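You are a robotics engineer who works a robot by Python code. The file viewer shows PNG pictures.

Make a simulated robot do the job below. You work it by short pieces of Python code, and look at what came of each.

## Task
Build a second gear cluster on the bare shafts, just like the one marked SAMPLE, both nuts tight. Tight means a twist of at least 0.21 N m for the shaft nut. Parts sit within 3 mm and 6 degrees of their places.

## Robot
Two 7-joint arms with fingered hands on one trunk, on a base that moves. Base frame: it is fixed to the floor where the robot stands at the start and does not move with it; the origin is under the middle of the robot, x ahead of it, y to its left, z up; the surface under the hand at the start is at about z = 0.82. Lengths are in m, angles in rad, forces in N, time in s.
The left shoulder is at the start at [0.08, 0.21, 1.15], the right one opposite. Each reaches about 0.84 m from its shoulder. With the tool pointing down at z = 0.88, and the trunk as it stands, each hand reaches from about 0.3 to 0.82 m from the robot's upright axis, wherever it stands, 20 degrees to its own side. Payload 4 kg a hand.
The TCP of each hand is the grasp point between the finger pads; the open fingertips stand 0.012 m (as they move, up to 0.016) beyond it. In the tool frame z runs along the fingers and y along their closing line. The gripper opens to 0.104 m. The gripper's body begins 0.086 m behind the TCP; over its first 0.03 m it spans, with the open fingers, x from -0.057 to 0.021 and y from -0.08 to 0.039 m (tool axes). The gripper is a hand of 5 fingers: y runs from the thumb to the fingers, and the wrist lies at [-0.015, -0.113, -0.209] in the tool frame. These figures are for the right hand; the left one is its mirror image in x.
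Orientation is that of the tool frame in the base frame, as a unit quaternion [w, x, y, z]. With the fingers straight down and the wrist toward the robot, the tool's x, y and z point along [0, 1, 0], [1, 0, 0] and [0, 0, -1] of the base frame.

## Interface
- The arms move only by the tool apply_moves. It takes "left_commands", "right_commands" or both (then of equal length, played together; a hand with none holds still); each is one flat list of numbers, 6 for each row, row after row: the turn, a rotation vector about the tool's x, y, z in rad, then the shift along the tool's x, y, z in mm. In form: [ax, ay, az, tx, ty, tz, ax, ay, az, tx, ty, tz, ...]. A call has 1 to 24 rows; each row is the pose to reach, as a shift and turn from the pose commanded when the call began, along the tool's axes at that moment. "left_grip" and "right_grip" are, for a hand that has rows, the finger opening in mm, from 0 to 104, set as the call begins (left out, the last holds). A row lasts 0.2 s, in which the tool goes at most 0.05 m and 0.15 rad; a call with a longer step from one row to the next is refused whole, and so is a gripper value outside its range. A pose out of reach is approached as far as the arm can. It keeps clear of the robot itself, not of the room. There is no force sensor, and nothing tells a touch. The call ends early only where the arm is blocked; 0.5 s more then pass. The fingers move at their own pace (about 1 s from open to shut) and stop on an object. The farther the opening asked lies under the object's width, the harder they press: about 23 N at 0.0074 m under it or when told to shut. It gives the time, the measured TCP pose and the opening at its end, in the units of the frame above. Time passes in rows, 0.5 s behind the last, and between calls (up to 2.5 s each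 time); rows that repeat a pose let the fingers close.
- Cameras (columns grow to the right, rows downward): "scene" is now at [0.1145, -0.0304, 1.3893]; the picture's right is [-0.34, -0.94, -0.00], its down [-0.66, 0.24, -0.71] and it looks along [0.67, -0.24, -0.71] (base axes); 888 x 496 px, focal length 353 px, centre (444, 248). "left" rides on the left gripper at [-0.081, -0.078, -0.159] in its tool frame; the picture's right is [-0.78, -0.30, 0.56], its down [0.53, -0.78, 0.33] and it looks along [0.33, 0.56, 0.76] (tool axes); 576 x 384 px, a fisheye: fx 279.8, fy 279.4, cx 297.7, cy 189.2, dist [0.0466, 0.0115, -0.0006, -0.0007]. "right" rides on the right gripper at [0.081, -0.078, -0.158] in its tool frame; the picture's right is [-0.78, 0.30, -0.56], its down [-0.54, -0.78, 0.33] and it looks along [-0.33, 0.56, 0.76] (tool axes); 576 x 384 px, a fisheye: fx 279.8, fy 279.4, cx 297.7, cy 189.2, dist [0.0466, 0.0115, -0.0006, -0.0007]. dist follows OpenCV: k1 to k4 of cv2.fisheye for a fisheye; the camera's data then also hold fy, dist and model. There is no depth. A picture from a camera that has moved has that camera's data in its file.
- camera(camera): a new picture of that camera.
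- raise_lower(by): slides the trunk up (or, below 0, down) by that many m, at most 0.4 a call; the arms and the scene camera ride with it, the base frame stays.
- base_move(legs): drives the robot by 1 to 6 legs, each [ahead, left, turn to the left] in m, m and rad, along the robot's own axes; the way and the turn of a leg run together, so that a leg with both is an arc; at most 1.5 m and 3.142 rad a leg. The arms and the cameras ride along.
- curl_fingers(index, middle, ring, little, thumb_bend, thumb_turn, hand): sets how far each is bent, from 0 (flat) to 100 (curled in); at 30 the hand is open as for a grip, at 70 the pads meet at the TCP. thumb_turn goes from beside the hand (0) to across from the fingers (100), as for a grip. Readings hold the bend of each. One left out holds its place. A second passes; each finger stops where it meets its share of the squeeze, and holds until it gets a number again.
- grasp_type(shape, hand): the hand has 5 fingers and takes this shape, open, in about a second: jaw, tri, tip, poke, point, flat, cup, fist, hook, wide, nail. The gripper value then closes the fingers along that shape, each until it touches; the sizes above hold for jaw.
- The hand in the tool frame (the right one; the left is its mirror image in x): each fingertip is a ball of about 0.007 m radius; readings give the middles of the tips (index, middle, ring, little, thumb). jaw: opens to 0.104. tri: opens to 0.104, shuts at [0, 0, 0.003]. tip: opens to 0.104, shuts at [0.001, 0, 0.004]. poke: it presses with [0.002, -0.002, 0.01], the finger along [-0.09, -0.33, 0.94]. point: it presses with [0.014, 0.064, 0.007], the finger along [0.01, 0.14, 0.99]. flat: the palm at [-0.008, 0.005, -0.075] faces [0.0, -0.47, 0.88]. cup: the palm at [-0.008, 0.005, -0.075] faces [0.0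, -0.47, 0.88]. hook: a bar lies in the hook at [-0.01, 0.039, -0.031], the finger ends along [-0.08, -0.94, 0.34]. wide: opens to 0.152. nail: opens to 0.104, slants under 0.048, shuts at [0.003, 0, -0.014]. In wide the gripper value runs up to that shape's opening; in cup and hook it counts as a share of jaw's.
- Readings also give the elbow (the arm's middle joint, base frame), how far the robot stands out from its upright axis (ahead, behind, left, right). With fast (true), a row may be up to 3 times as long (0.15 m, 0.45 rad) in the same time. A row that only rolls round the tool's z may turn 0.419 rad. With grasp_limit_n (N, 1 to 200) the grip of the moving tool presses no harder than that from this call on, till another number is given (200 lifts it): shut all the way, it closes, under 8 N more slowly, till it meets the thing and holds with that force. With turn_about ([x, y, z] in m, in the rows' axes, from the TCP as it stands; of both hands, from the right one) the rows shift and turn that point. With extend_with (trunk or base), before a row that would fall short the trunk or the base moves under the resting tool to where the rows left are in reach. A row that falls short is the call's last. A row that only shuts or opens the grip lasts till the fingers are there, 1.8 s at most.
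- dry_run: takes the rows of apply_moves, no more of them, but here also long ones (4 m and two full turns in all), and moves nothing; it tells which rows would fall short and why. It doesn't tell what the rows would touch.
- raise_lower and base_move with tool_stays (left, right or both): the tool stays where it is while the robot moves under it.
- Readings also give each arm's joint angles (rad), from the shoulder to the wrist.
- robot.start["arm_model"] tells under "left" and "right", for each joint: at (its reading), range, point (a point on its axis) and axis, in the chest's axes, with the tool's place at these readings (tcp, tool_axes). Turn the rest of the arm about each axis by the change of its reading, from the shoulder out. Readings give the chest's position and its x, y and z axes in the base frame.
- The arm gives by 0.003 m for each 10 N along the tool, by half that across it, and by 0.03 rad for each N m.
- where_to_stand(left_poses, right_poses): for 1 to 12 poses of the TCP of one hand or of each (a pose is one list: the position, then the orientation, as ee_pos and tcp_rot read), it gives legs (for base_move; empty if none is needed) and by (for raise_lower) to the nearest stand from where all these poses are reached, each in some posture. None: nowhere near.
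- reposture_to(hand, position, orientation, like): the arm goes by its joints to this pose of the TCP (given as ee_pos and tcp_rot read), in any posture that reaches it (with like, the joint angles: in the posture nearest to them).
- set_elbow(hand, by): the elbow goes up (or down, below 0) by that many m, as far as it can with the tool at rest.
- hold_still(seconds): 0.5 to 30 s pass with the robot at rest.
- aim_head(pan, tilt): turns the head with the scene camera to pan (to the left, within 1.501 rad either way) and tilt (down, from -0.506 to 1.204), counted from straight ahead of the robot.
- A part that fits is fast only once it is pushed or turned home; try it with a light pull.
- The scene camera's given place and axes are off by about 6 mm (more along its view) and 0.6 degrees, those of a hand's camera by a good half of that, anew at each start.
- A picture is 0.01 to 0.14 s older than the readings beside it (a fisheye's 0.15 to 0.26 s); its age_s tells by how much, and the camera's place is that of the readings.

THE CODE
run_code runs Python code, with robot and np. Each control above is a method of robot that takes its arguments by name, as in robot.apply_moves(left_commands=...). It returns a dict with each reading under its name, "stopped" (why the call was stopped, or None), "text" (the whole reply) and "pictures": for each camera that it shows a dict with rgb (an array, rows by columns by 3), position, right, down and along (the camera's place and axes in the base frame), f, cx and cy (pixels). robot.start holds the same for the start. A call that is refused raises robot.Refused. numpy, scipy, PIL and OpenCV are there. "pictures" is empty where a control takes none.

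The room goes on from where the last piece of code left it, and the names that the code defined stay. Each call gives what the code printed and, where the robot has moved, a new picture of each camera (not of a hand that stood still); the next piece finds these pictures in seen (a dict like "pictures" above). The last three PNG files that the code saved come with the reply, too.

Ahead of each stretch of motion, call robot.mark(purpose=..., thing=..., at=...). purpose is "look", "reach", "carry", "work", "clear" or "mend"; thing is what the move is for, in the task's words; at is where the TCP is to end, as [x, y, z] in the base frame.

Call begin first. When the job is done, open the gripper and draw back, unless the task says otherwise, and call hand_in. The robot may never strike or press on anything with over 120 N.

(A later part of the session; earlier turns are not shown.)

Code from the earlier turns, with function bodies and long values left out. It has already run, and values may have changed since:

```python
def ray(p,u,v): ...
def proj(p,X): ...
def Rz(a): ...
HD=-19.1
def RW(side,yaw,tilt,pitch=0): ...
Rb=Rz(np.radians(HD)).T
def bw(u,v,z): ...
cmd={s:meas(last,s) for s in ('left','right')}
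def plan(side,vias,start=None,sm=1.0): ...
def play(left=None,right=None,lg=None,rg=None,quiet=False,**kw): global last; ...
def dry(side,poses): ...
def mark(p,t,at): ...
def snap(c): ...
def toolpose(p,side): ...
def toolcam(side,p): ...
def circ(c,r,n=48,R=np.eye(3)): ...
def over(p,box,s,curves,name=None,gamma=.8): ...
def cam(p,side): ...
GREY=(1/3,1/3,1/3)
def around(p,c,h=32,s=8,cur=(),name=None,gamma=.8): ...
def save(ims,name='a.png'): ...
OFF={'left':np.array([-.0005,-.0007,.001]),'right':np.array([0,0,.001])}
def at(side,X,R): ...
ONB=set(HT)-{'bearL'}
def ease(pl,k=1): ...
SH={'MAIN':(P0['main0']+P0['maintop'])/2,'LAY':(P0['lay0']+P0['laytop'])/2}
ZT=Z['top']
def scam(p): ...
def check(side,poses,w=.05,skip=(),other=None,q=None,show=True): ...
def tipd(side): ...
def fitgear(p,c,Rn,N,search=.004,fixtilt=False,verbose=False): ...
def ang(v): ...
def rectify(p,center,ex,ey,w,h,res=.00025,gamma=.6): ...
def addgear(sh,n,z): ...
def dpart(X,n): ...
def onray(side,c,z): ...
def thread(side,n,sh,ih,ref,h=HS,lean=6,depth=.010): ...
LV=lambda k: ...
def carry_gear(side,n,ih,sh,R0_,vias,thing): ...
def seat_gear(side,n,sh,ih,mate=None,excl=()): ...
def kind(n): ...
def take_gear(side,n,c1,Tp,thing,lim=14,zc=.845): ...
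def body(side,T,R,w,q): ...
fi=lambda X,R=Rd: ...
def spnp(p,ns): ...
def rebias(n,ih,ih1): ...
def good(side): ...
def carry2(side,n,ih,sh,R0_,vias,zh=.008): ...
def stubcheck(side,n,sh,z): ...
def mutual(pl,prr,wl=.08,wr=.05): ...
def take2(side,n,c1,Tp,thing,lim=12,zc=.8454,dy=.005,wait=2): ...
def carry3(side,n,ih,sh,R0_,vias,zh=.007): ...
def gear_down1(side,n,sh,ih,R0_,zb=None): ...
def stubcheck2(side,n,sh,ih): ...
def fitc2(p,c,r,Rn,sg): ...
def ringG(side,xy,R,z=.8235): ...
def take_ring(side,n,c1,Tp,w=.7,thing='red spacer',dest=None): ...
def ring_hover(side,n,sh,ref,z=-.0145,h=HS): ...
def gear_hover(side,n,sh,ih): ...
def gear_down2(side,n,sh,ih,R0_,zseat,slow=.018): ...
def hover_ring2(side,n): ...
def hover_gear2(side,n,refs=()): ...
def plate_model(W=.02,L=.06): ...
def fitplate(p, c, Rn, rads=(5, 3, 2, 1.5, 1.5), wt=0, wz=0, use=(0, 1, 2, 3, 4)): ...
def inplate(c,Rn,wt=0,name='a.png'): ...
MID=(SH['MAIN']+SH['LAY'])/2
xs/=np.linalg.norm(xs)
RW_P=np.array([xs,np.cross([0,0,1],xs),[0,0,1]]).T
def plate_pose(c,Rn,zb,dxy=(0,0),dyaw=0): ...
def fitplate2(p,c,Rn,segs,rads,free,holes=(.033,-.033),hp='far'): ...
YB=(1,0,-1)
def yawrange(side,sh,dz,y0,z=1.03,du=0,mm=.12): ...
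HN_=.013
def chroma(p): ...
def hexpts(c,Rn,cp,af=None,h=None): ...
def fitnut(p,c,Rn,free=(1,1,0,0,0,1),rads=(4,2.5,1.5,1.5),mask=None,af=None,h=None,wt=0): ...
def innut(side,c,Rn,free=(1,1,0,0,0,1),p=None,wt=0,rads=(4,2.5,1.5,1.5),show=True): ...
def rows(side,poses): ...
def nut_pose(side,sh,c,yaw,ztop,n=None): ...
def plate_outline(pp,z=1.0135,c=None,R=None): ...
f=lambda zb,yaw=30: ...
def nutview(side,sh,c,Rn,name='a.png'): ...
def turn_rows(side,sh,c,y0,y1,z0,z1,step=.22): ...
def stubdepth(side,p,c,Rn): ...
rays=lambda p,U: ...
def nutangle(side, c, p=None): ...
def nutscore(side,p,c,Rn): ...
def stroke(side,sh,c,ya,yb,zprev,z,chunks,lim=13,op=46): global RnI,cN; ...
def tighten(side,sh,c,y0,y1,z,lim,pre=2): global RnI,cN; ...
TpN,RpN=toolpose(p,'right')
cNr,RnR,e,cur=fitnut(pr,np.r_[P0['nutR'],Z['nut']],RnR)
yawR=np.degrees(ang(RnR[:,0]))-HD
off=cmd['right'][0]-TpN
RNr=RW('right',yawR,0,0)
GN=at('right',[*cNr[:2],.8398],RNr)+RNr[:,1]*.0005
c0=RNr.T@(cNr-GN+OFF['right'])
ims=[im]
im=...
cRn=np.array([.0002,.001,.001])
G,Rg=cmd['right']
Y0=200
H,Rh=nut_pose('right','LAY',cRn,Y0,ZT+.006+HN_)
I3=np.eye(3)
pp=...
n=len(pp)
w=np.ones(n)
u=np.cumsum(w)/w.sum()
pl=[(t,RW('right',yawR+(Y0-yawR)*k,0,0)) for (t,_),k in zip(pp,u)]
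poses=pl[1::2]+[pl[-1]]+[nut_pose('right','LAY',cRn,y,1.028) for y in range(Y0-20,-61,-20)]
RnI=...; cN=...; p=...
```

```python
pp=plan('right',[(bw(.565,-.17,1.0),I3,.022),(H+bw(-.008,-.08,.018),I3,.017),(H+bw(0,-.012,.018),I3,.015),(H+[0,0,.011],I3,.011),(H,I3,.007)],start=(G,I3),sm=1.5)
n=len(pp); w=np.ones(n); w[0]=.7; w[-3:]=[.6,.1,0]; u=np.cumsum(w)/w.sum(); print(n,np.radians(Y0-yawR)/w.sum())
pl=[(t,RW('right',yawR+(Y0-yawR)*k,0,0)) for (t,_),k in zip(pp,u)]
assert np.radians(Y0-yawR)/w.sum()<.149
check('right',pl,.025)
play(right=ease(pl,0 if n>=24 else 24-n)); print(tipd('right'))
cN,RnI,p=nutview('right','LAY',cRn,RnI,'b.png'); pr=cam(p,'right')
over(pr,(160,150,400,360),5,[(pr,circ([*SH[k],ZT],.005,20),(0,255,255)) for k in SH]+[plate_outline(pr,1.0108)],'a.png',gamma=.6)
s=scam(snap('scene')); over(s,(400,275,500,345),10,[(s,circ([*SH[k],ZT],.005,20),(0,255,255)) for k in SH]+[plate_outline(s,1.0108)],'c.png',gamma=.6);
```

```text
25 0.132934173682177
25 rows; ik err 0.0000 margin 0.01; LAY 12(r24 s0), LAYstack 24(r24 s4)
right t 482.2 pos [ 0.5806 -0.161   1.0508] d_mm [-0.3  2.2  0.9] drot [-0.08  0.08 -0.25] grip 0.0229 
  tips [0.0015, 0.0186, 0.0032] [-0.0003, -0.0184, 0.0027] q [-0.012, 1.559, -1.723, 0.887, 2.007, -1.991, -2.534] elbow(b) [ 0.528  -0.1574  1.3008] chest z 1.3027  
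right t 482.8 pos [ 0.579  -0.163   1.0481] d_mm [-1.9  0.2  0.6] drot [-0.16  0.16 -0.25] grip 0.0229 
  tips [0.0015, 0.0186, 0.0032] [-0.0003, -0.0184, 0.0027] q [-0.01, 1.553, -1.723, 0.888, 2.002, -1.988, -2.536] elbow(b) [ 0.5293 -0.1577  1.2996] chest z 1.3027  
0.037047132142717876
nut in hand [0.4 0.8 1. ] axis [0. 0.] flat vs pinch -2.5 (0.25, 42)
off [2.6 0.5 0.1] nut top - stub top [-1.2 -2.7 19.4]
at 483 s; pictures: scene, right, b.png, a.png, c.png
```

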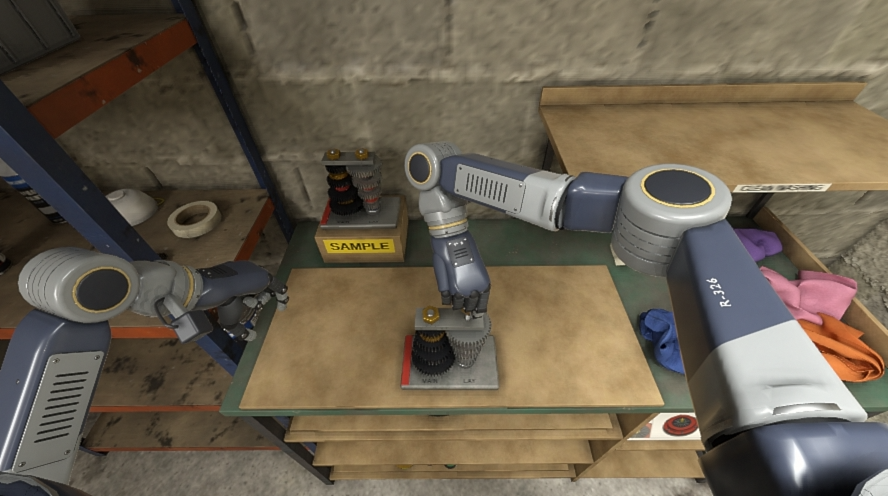

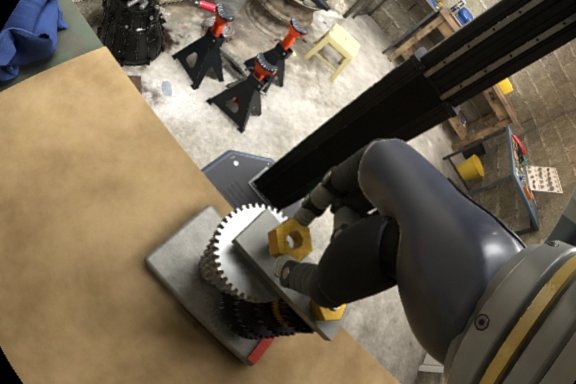

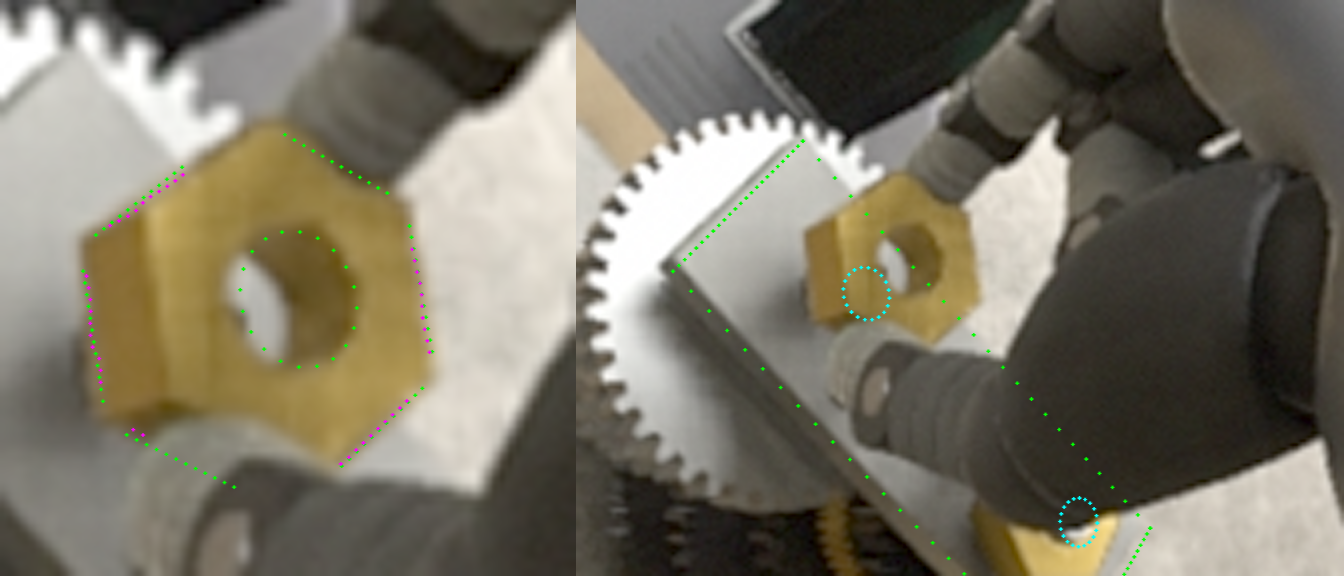

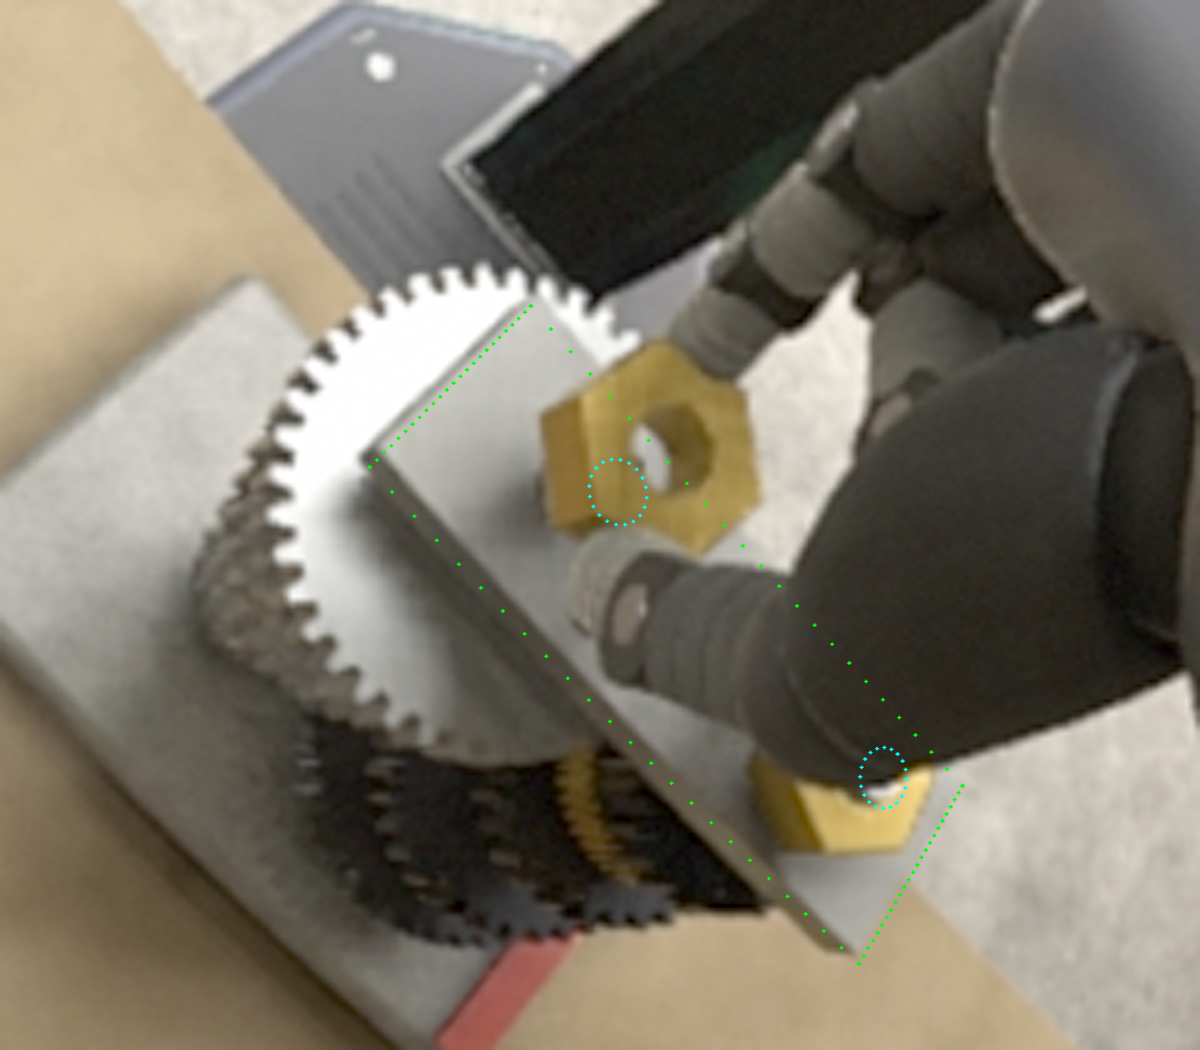

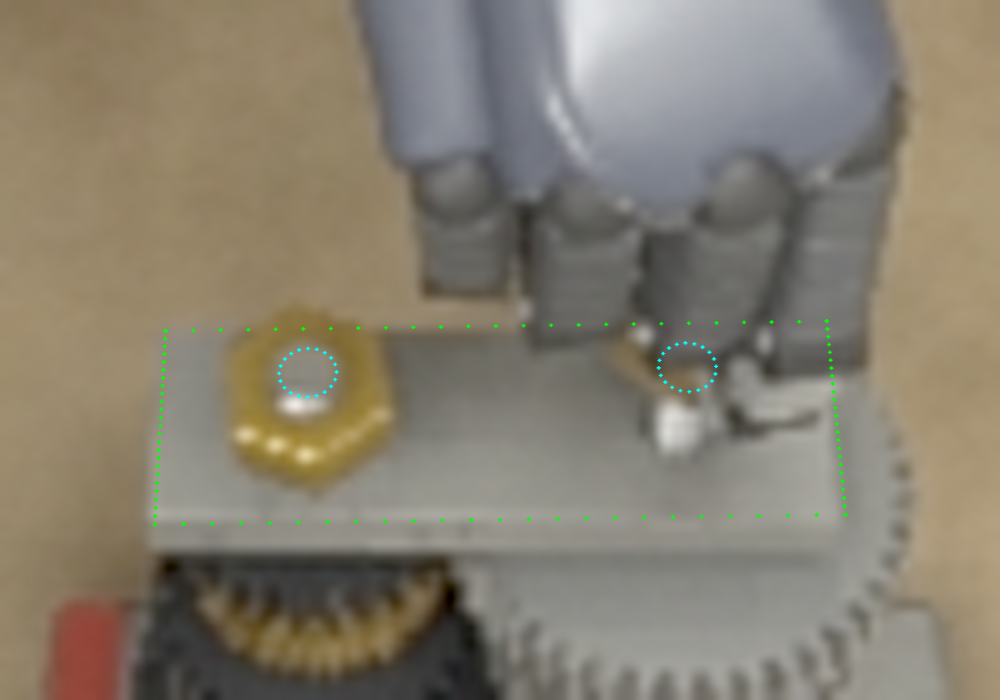

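```python
Tp,Rp=toolpose(p,'right'); ZP=1.0108; HP=.0103
# scene: plate against the MAIN nut and the LAY stub
cM,RM,e,curM=fitnut(s,[*SH['MAIN'],1.0235],Rz(np.radians(33.8+HD)),rads=(2,1.5,1.5)); print('scene MAIN nut',Rb@(cM-np.r_[SH['MAIN'],1.0235]),np.degrees(ang(RM[:,0]))-HD,e)
segS3=[((.012,-.02,0),(.0,-.02,0),(0,-1,0),YB,1),((.057,-.02,0),(.047,-.02,0),(0,-1,0),YB,1),((.06,-.018,0),(.06,.018,0),(1,0,0),YB,1),((.055,.02,-HP),(.015,.02,-HP),(0,1,0),GREY,-1),((.05,.02,0),(-.055,.02,0),(0,1,0),GREY,-1)]
cS,RS,e,curS=fitplate2(s,np.r_[MID,ZP],RW_P,segS3,(1.5,1.5,1.),np.array([1,1,0,0,0,1.]),holes=()); print('scene plate',Rb@(cS-np.r_[MID,ZP]),np.degrees(ang(RS[:,0])-ang(xs)),e)
# hand camera
segH2=[((-.06,-.018,0),(-.06,.018,0),(-1,0,0),GREY,0),((-.055,-.02,0),(.03,-.02,0),(0,-1,0),GREY,-1),((.06,-.017,0),(.06,.0,0),(1,0,0),YB,1),((.04,-.02,-HP),(.055,-.02,-HP),(0,-1,0),GREY,1)]
cQ,RQ,e,curQ=fitplate2(pr,np.r_[MID,ZP],RW_P,segH2,(3,2,1.5,1.5),np.array([1,1,0,0,0,1.]),holes=()); print('hand plate',Rb@(cQ-np.r_[MID,ZP]),np.degrees(ang(RQ[:,0])-ang(xs)),e)
cg,Rg_,q,curg=fitgear(pr,[*SH['LAY'],1.0005],np.eye(3),41,search=0,fixtilt=True); d=cg-pr['position']; print('hand G4',Rb@(cg-np.r_[SH['LAY'],1.0005]),'at z',Rb@(pr['position']+d*(1.0005-pr['position'][2])/d[2]-np.r_[SH['LAY'],1.0005]),q)
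mk=lambda e_:e_[:,1]>308
cM2,RM2,e,curM2=fitnut(pr,[*SH['MAIN'],1.0235],Rz(np.radians(33.8+HD)),free=(1,1,0,0,0,0),rads=(3,2,1.5),mask=mk); print('hand MAIN nut',Rb@(cM2-np.r_[SH['MAIN'],1.0235]),e)
print('nut in hand vs stub by reading',Rb@(Tp+Rp@cN-np.r_[SH['LAY'],ZT]))
over(pr,(190,190,370,350),6,curQ+curg+curM2,'a.png',gamma=.6); over(s,(400,295,500,345),12,curS+curM,'c.png',gamma=.8);
```

```text
scene MAIN nut [0.0015 0.0004 0.    ] 37.468995637559644 (0.08, 60)
scene plate [-0.0011  0.0014  0.    ] -2.0759509799558824 0.1425111486574005
hand plate [-0.0021 -0.0009  0.    ] -0.8412685719301161 0.043703188596078
hand G4 [-0.0005 -0.0002  0.    ] at z [-0.0005 -0.0002  0.    ] (0.24, 0.31, 0.43)
hand MAIN nut [-0.0006 -0.0007  0.    ] (0.17, 28)
nut in hand vs stub by reading [-0.0003 -0.003   0.0194]
at 483 s; pictures: a.png, c.png
```

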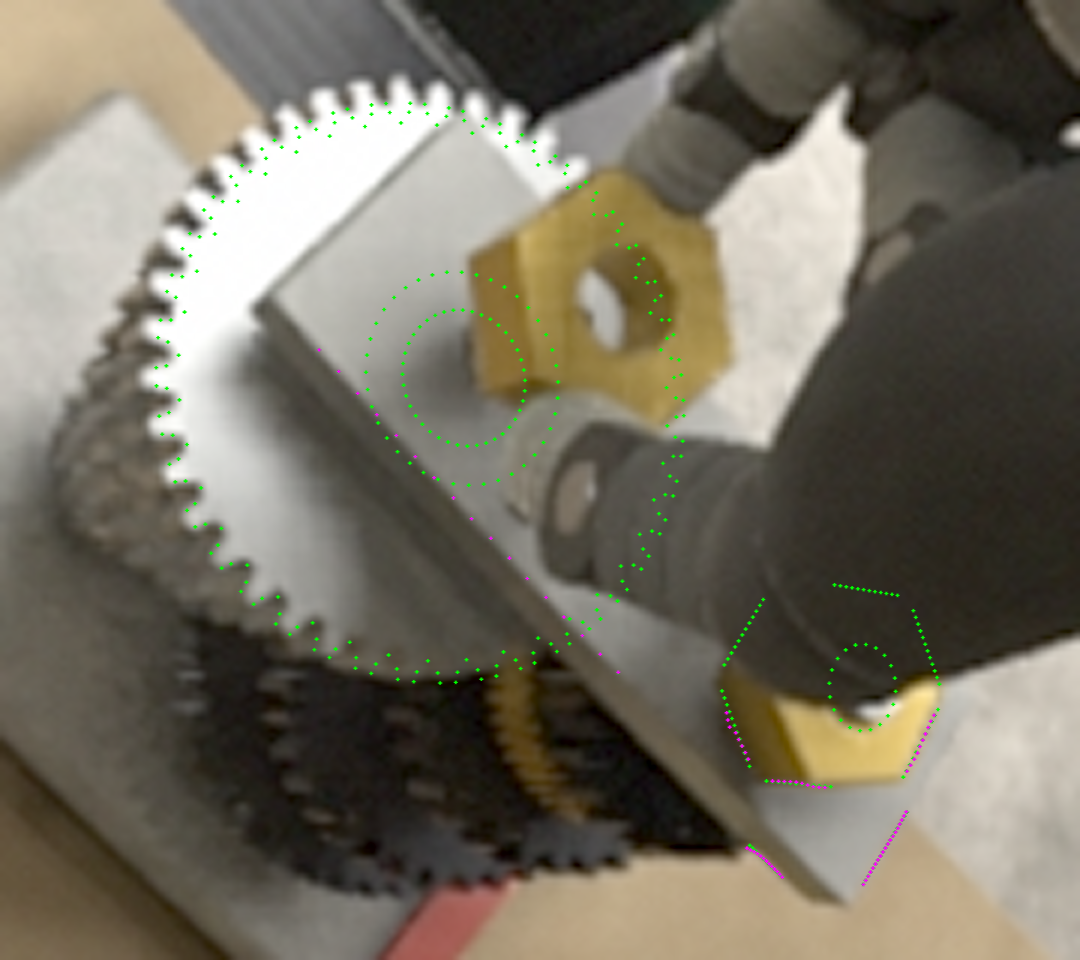

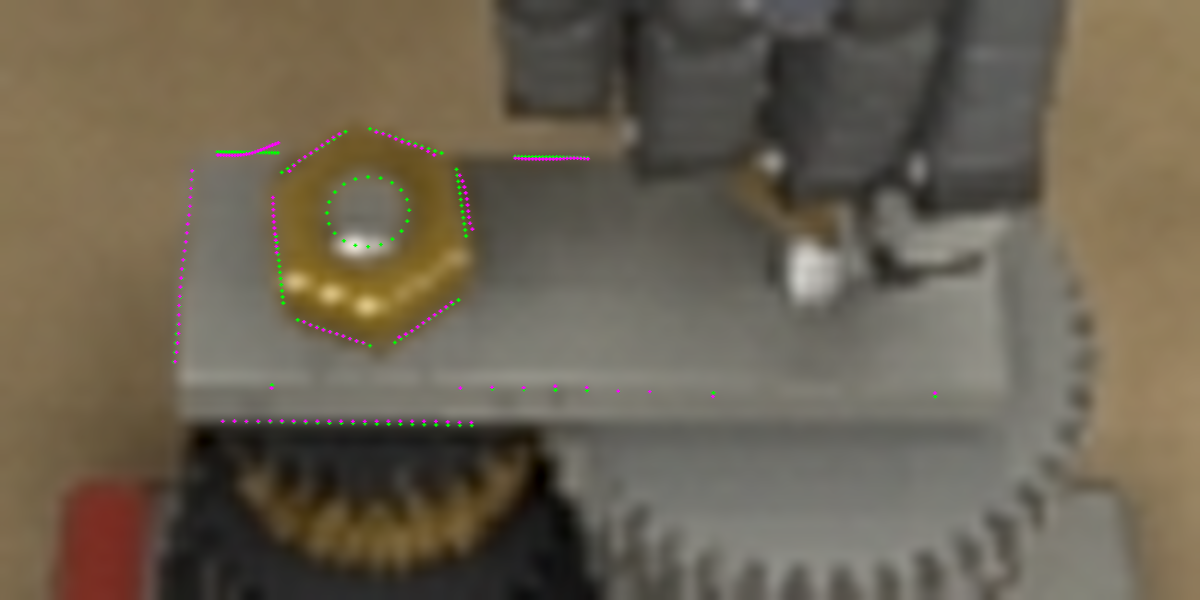

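```python
OFF['right']=OFF['right']+bw(-.0003,.0021,0); cRn=np.array([.0003,.0009,.001])
f=lambda zb,yaw=Y0:nut_pose('right','LAY',cRn,yaw,zb+HN_)
mark('work','shaft nut',f(ZT-.011)[0])
play(right=ease(plan('right',[(*f(ZT+.003),.004),(*f(ZT-.005),.003)]),2)); print(tipd('right'))
cN,RnI,p=nutview('right','LAY',cRn,RnI); print(stubdepth('right',p,cN,RnI))
```

```text
right t 484.3 pos [ 0.5801 -0.16    1.0397] d_mm [-1.1  1.1  3.2] drot [-0.16  0.16 -0.25] grip 0.0233 
  tips [0.0015, 0.0186, 0.0032] [-0.0003, -0.0184, 0.0027] q [-0.024, 1.534, -1.724, 0.866, 1.988, -1.981, -2.546] elbow(b) [ 0.5282 -0.1499  1.2942] chest z 1.3007  
0.037047132142717876
nut in hand [-0.1  1.2  1. ] axis [0. 0.] flat vs pinch 1.0 (0.13, 42)
off [ 0.2  1.2 -2.8] nut top - stub top [ 1.1 -0.8 11.3]
(np.float64(0.06377712989632858), np.float64(0.005999999999999976))
at 484 s; pictures: scene, right, a.png
```

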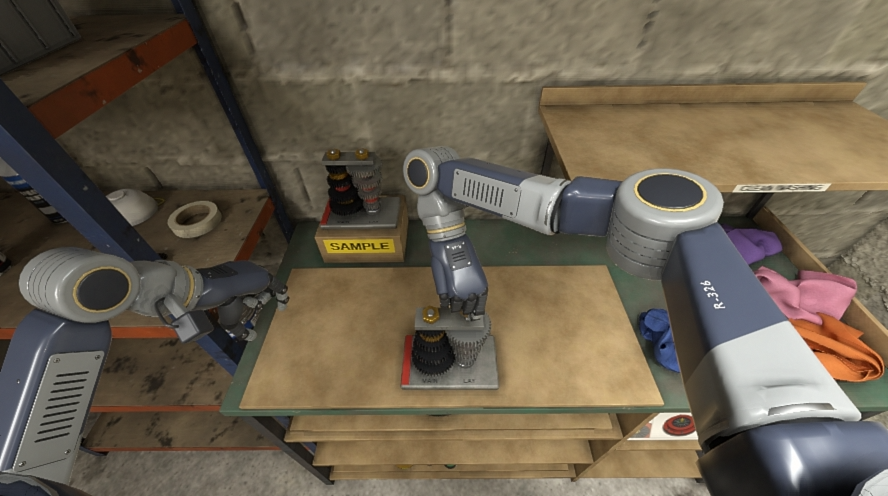

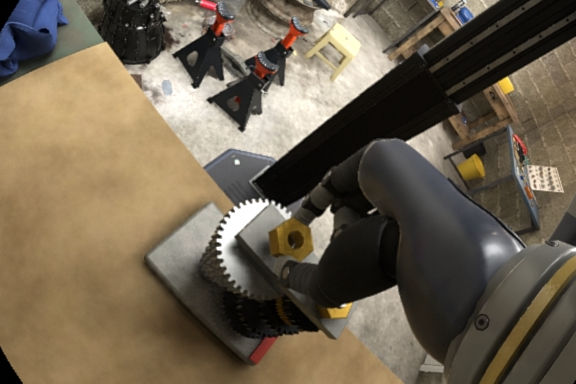

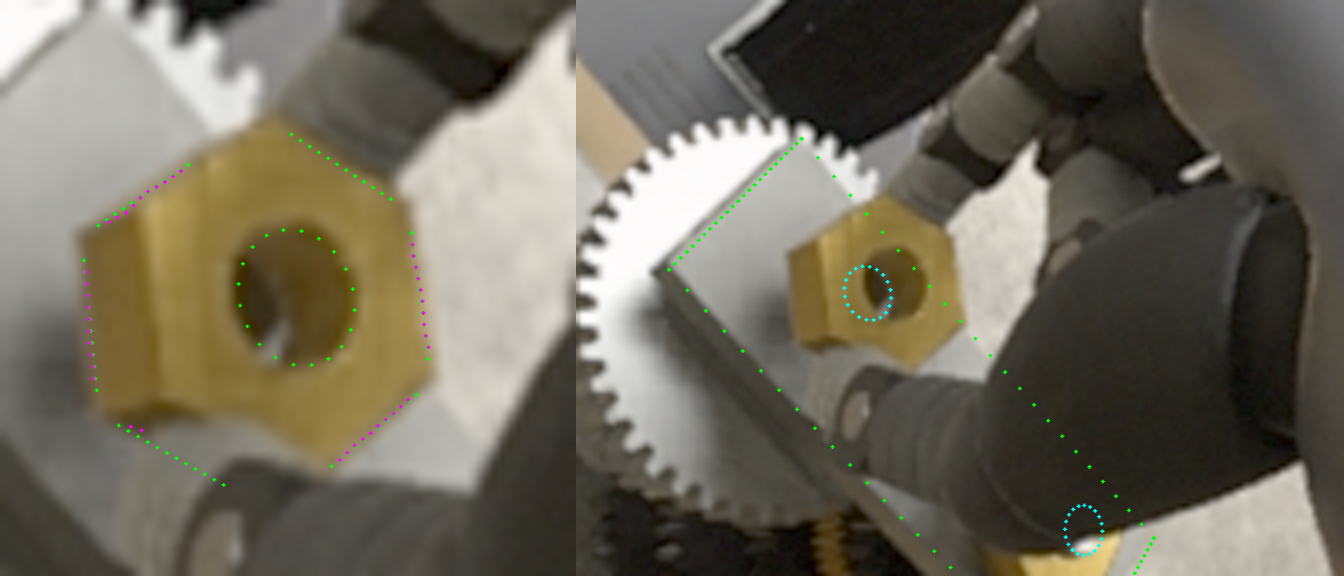

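```python
def rel_right(p,cN,name='a.png'):
    pr=cam(p,'right'); Tp,Rp=toolpose(p,'right')
    cQ,RQ,e,curQ=fitplate2(pr,np.r_[MID,ZP]+bw(-.0015,0,0),Rz(np.radians(-.9))@RW_P,segH2,(3,2,1.5,1.5),np.array([1,1,0,0,0,1.]),holes=()); print('hand plate',Rb@(cQ-np.r_[MID,ZP]),np.degrees(ang(RQ[:,0])-ang(xs)),e)
    uM=proj(pr,np.r_[SH['MAIN'],1.0235]); cM2,RM2,e,curM2=fitnut(pr,[*SH['MAIN'],1.0235],Rz(np.radians(33.8+HD)),free=(1,1,0,0,0,0),rads=(3,2,1.5),mask=lambda e_:e_[:,1]>308); print('hand MAIN nut',Rb@(cM2-np.r_[SH['MAIN'],1.0235]),e)
    X=Tp+Rp@cN; print('nut by reading',Rb@(X-np.r_[SH['LAY'],ZT]),' rel. to MAIN nut',Rb@(X-cM2-np.r_[SH['LAY']-SH['MAIN'],ZT-1.0235]))
    tc=toolcam('right',p); cb=cN+[0,0,.012]
    save([over(pr,(200,190,370,350),5,curQ+curM2,None,gamma=.6),around(tc,cN,14,28,[(tc,circ(cb,.0062,30)),(tc,circ(cb,.005,30),(0,255,255))],gamma=.6)],name)
rel_right(p,cN)
```

```text
hand plate [-0.0012 -0.0002  0.    ] -0.7786720903015255 0.06330843168452209
hand MAIN nut [ 0.0001 -0.0001  0.    ] (0.18, 24)
nut by reading [ 0.0013 -0.0004  0.0113]  rel. to MAIN nut [ 0.0012 -0.0003  0.0113]
at 484 s; pictures: a.png
```

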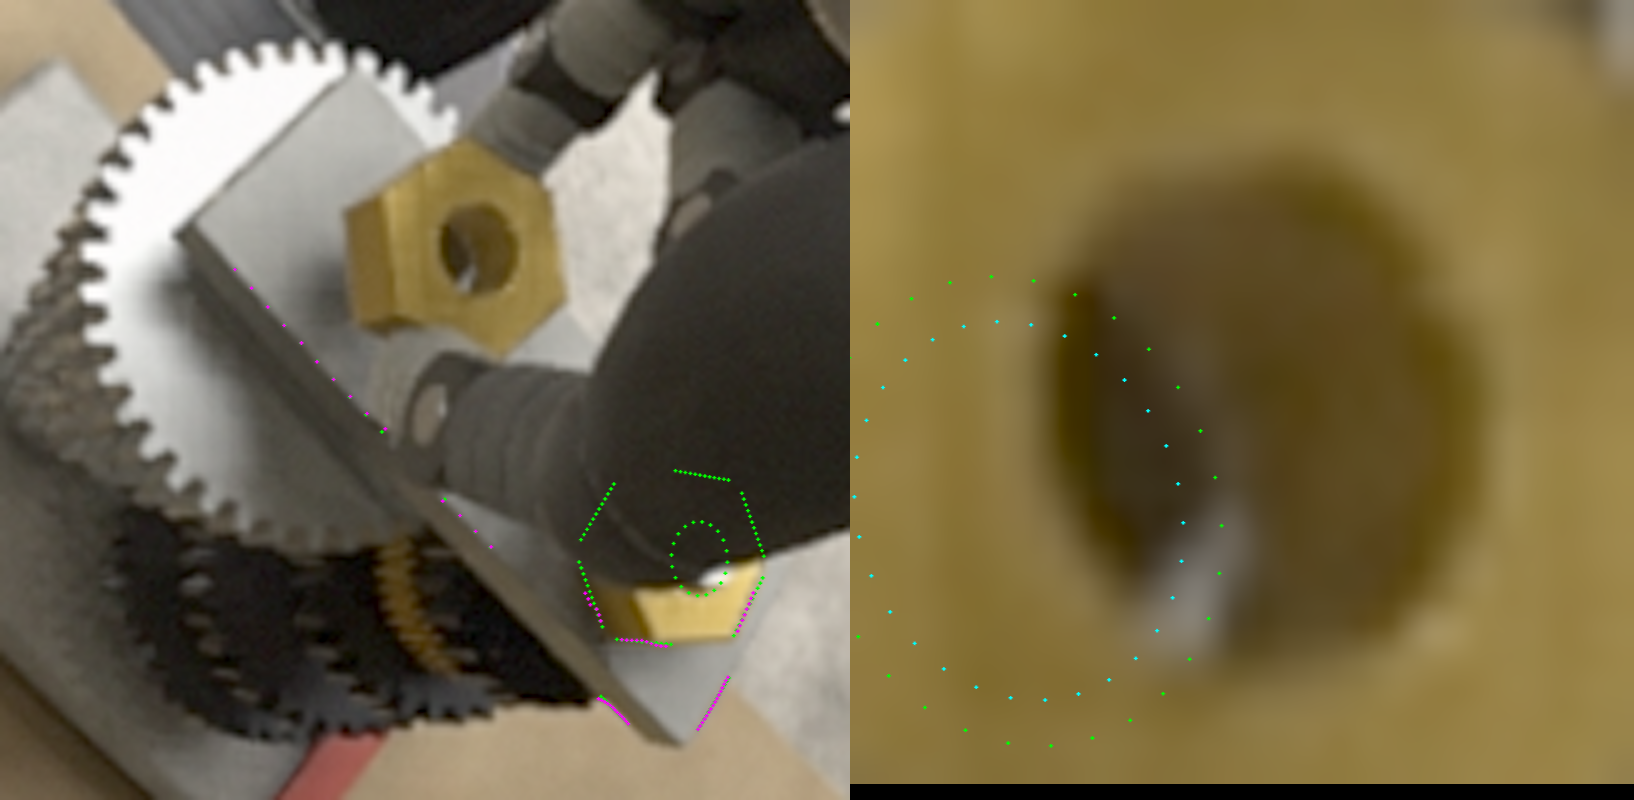

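```python
tc=toolcam('right',p); u0=proj(tc,cN).astype(int); cb=cN+[0,0,.012]
pt=lambda x,y:(lambda d:tc['position']+d*(cb[2]-tc['position'][2])/d[2])(ray(tc,u0[0]-14+(x-850+.5)/28-.5,u0[1]-14+(y+.5)/28-.5))
print('stub - hole (bench)',Rb@cmd['right'][1]@(pt(1080,420)-cb))
T,R=cmd['right']; OFF['right']=OFF['right']+bw(-.002,-.0004,0)
play(right=ease(plan('right',[(T+[0,0,.004],R,.004),(*f(ZT-.0005),.002),(*f(ZT-.007),.003)]),2)); print(tipd('right'))
cN,RnI,p=nutview('right','LAY',cRn,RnI,'b.png'); rel_right(p,cN)
```

```text
stub - hole (bench) [-0.0032 -0.0004 -0.    ]
right t 486.0 pos [ 0.5772 -0.1587  1.0344] d_mm [-2.   2.1 -0.1] drot [-0.16  0.16 -0.25] grip 0.0228 
  tips [0.0015, 0.0186, 0.0032] [-0.0003, -0.0184, 0.0027] q [-0.014, 1.524, -1.723, 0.887, 1.981, -1.969, -2.536] elbow(b) [ 0.528  -0.1572  1.291 ] chest z 1.3018  
0.037047132142717876
nut in hand [0.3 0.8 1. ] axis [0. 0.] flat vs pinch -1.9 (0.11, 40)
off [-0.7 -0.2 -0.3] nut top - stub top [0.4 0.6 6.8]
hand plate [-0.0003 -0.0001  0.    ] -0.8264011378528655 0.06306548834000965
hand MAIN nut [0.0012 0.0022 0.    ] (0.18, 28)
nut by reading [0.0002 0.0007 0.0068]  rel. to MAIN nut [-0.001  -0.0015  0.0068]
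at 486 s; pictures: scene, right, b.png, a.png
```

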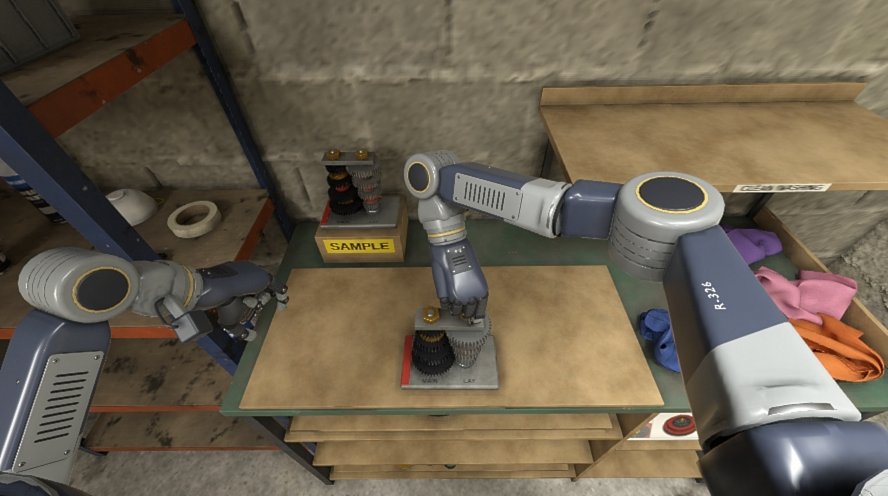

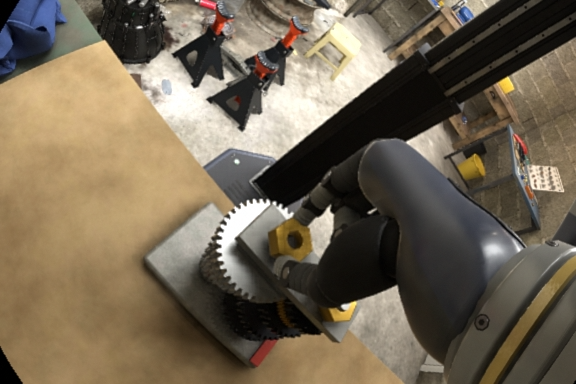

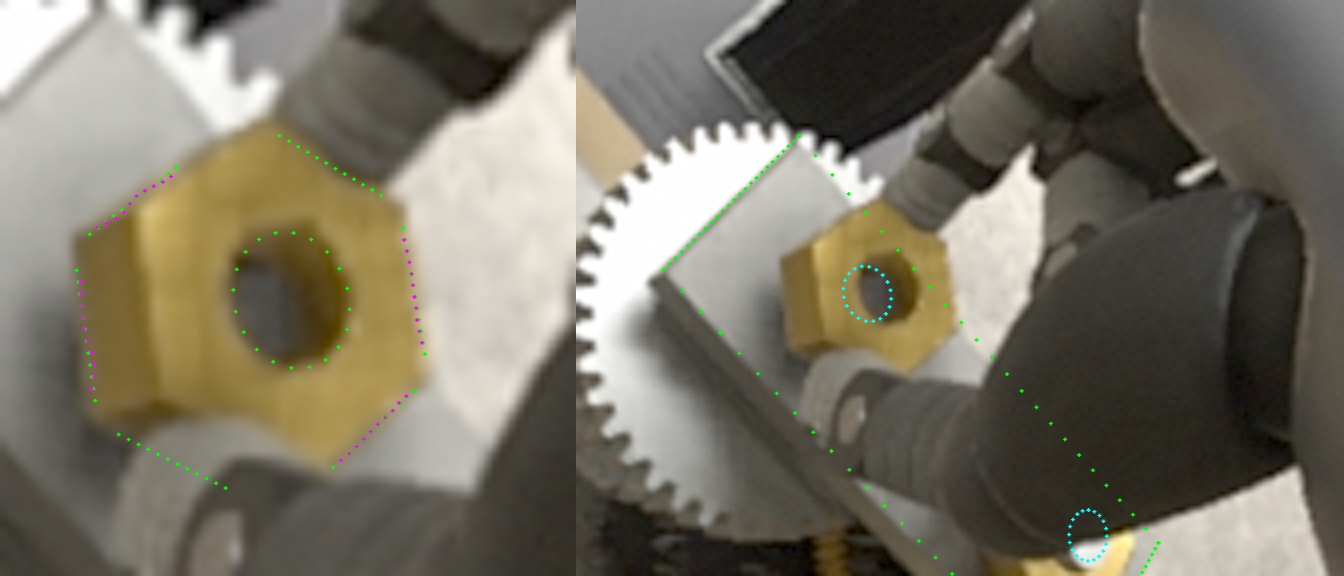

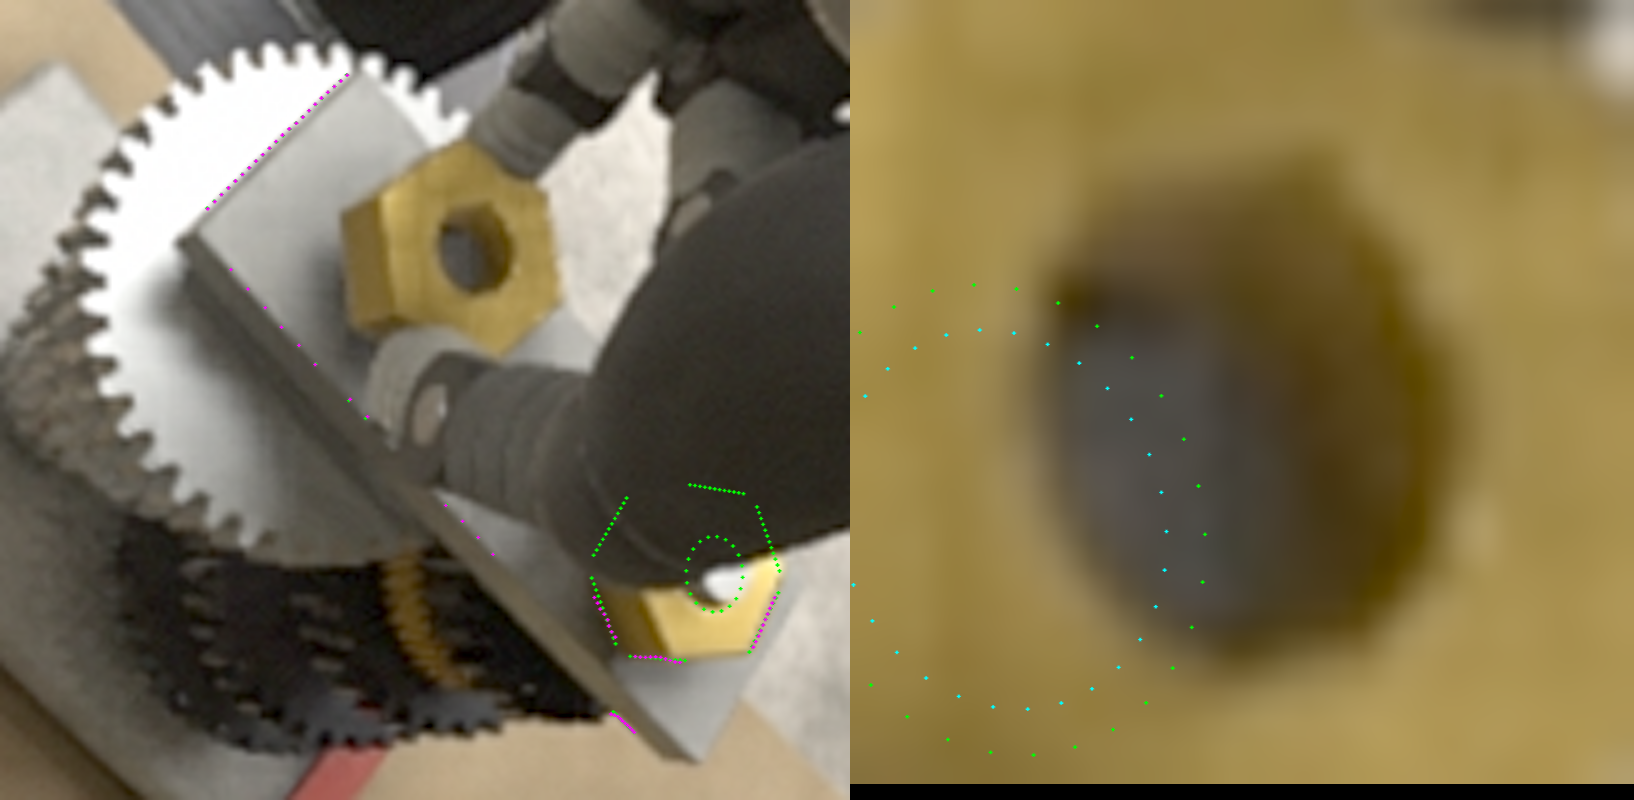

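```python
OA=OFF['right'].copy(); OB=np.array([.0011,-.0022,.0005]); print(OA)
_np=nut_pose
def nut_pose(side,sh,c,yaw,ztop,n=None):
    if side=='right':
        w=np.clip((200-yaw)/180,0,1); w=.5-.5*np.cos(np.pi*w); OFF['right']=OA*(1-w)+OB*w
    return _np(side,sh,c,yaw,ztop,n)
z0=ZT+.0018
pl=[nut_pose('right','LAY',cRn,Y0,z) for z in (ZT+.0045,ZT+.003,z0)]+turn_rows('right','LAY',cRn,Y0,Y0-120,z0,z0-.0005,step=.26)
play(right=ease(pl,1)); lag,cN,RnI,im=nutangle('right',cN); ims=[im]
if abs(lag)<8:
    play(right=ease(turn_rows('right','LAY',cRn,Y0-120,Y0-240,z0-.0005,z0-.001,step=.28),1)); lag,cN,RnI,im=nutangle('right',cN); ims.append(im)
save(ims)
```

```text
[-0.0004  0.0004  0.0005]
right t 489.1 pos [ 0.5776 -0.1622  1.0313] d_mm [-1.7  1.8  1.5] drot [ 0.11 -0.03 -0.08] grip 0.0237 
  tips [0.0015, 0.0186, 0.0032] [0.0008, -0.0173, 0.002] q [0.649, 1.618, -1.834, 1.67, 1.939, -0.721, -0.576] elbow(b) [ 0.4557 -0.3387  1.3225] chest z 1.3021  
nut [-0.3  1.7  1. ] lag -0.4 score 50.9 depth 2.6 tips [0.0015, 0.0186, 0.0032] [0.0008, -0.0173, 0.002]
right t 491.9 pos [ 0.5764 -0.1623  1.0299] d_mm [-2.7  0.7  0.6] drot [ 0.    0.   -0.16] grip 0.0242 
  tips [0.0014, 0.018, 0.0046] [0.0004, -0.02, 0.0027] q [0.141, 1.457, -1.7, 1.703, 0.939, -1.874, 2.231] elbow(b) [ 0.5193 -0.2011  1.2698] chest z 1.3008  
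nut [-0.7  0.4  1. ] lag -3.5 score 51.3 depth 2.2 tips [0.0014, 0.018, 0.0046] [0.0004, -0.02, 0.0027]
at 492 s; pictures: scene, right, a.png
```

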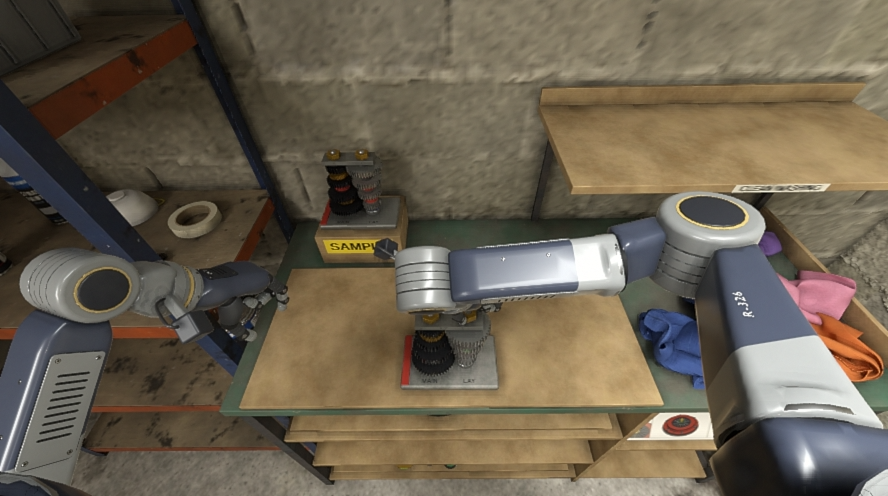

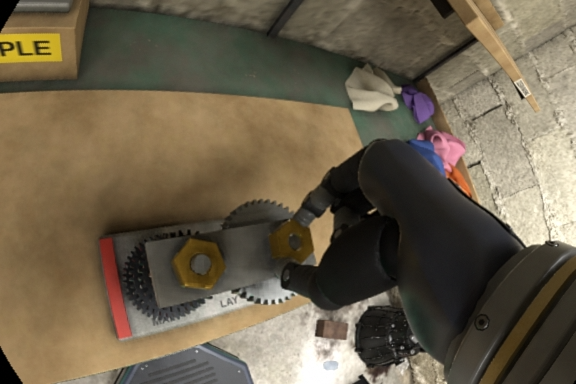

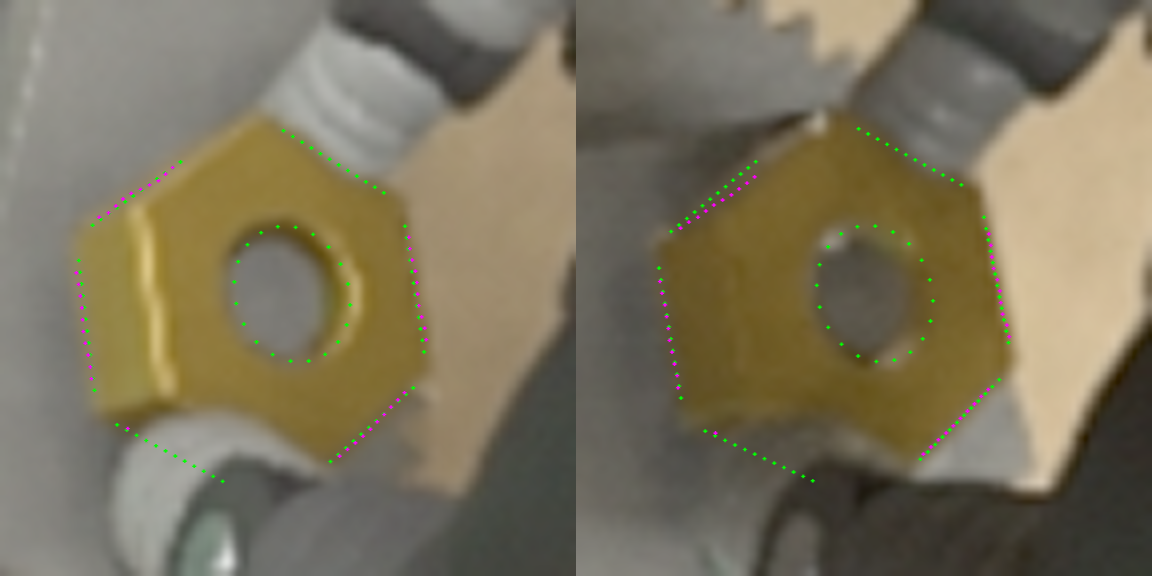

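```python
ya=202; yb=Y0-240; zprev=z0-.001; z=1.0282
yb,lag=stroke('right','LAY',cRn,ya,yb,zprev,z,(240,),lim=12,op=43); print(yb,lag); zprev=z-.0006
```

```text
right t 496.3 pos [ 0.5777 -0.1596  1.0305] d_mm [-1.5  1.2  0.8] drot [-0.    0.16  0.1 ] grip 0.0429 
  tips [0.0002, 0.0279, 0.0041] [0.0003, -0.0297, 0.003] q [-0.024, 1.538, -1.752, 0.888, 1.993, -1.967, -2.574] elbow(b) [ 0.5288 -0.1533  1.2914] chest z 1.2971  
nut [0.7 0.5 1. ] lag -0.4 score 58.7 depth 1.8 tips [0.0002, 0.0279, 0.0041] [0.0003, -0.0297, 0.003]
right t 501.3 pos [ 0.5771 -0.1606  1.0298] d_mm [-2.   2.5  0.7] drot [-0.17  0.19 -0.13] grip 0.0244 
  tips [0.0005, 0.0175, 0.0046] [-0.0002, -0.0191, 0.0012] q [0.122, 1.6, -1.841, 1.717, 1.07, -1.728, 2.29] elbow(b) [ 0.5231 -0.1923  1.3178] chest z 1.3056  
nut [-0.9  0.5  1. ] lag -2.5 score 51.8 depth 1.0 tips [0.0005, 0.0175, 0.0046] [-0.0002, -0.0191, 0.0012]
-38 -2.4948661225431987
at 501 s; pictures: scene, a.png
```

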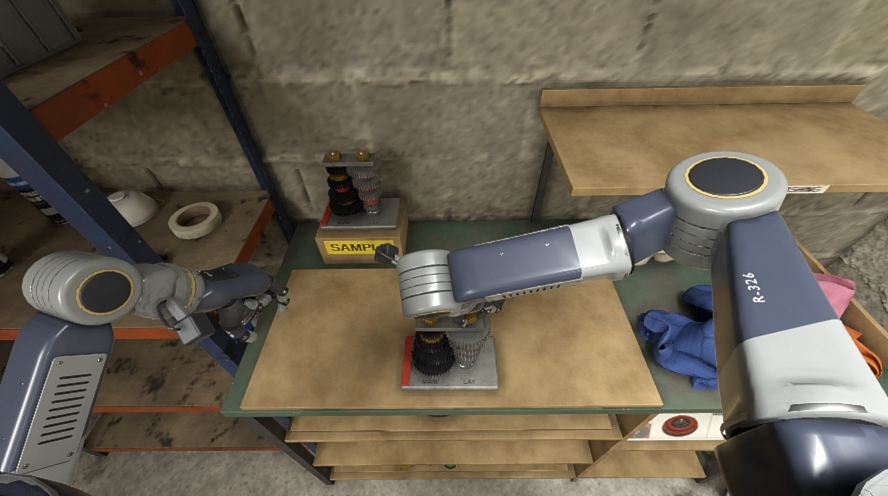

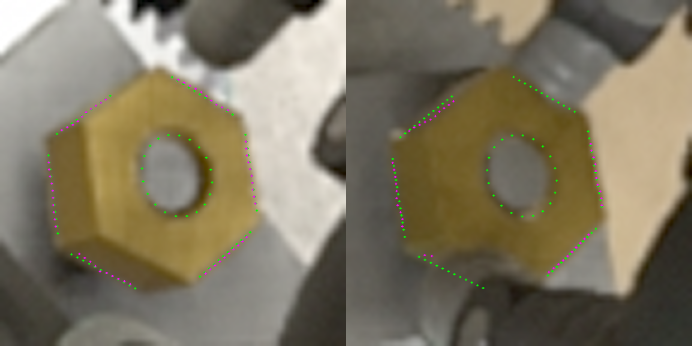

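```python
for z in (1.0272,1.0262):
    yb,lag=stroke('right','LAY',cRn,yb+240+1.5,yb,zprev,z,(240,),lim=12,op=43); print(yb,lag); zprev=z-.0006
    if abs(lag)>7: break
```

```text
right t 505.9 pos [ 0.577  -0.1593  1.0289] d_mm [-2.2  1.4  0.2] drot [0.   0.   0.22] grip 0.0428 
  tips [0.0004, 0.0269, 0.0045] [0.0002, -0.0288, 0.0031] q [-0.035, 1.52, -1.768, 0.878, 1.972, -1.953, -2.609] elbow(b) [ 0.528  -0.1498  1.2942] chest z 1.3069  
nut [0.1 1.6 1. ] lag -2.2 score 58.4 depth 0.8 tips [0.0004, 0.0269, 0.0045] [0.0002, -0.0288, 0.0031]
right t 511.9 pos [ 0.5764 -0.1627  1.0265] d_mm [-2.7  0.4 -1.6] drot [-0.14  0.08  0.15] grip 0.0241 
  tips [0.0008, 0.0176, 0.0041] [-0.0009, -0.0196, 0.003] q [0.164, 1.438, -1.709, 1.73, 0.895, -1.847, 2.176] elbow(b) [ 0.5176 -0.2097  1.2692] chest z 1.3065  
nut [-0.4  0.4  1. ] lag -1.3 score 52.3 depth -0.4 tips [0.0008, 0.0176, 0.0041] [-0.0009, -0.0196, 0.003]
-36.5 -1.2501402961314263
right t 516.3 pos [ 0.5774 -0.1605  1.0277] d_mm [-1.8  0.2  0. ] drot [ 0.31  0.34 -0.06] grip 0.0438 
  tips [-0.0007, 0.0281, 0.0044] [0.0, -0.029, 0.0029] q [-0.037, 1.504, -1.747, 0.874, 1.943, -1.965, -2.63] elbow(b) [ 0.5297 -0.1493  1.2949] chest z 1.3082  
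nut [0.2 1.1 1. ] lag -1.9 score 58.9 depth -0.4 tips [-0.0007, 0.0281, 0.0044] [0.0, -0.029, 0.0029]
right t 521.7 pos [ 0.5764 -0.1609  1.0275] d_mm [-2.7  2.2  0.4] drot [-0.04 -0.25 -0.01] grip 0.0236 
  tips [-0.0007, 0.0174, 0.0043] [0.0003, -0.0196, 0.0032] q [0.152, 1.566, -1.813, 1.745, 1.007, -1.733, 2.238] elbow(b) [ 0.522  -0.2021  1.3084] chest z 1.3031  
nut [-0.4 -0.2  1. ] lag -2.2 score 50.0 depth -1.4 tips [-0.0007, 0.0174, 0.0043] [0.0003, -0.0196, 0.0032]
-35.0 -2.2098072793324977
at 522 s; pictures: scene, right, a.png
```

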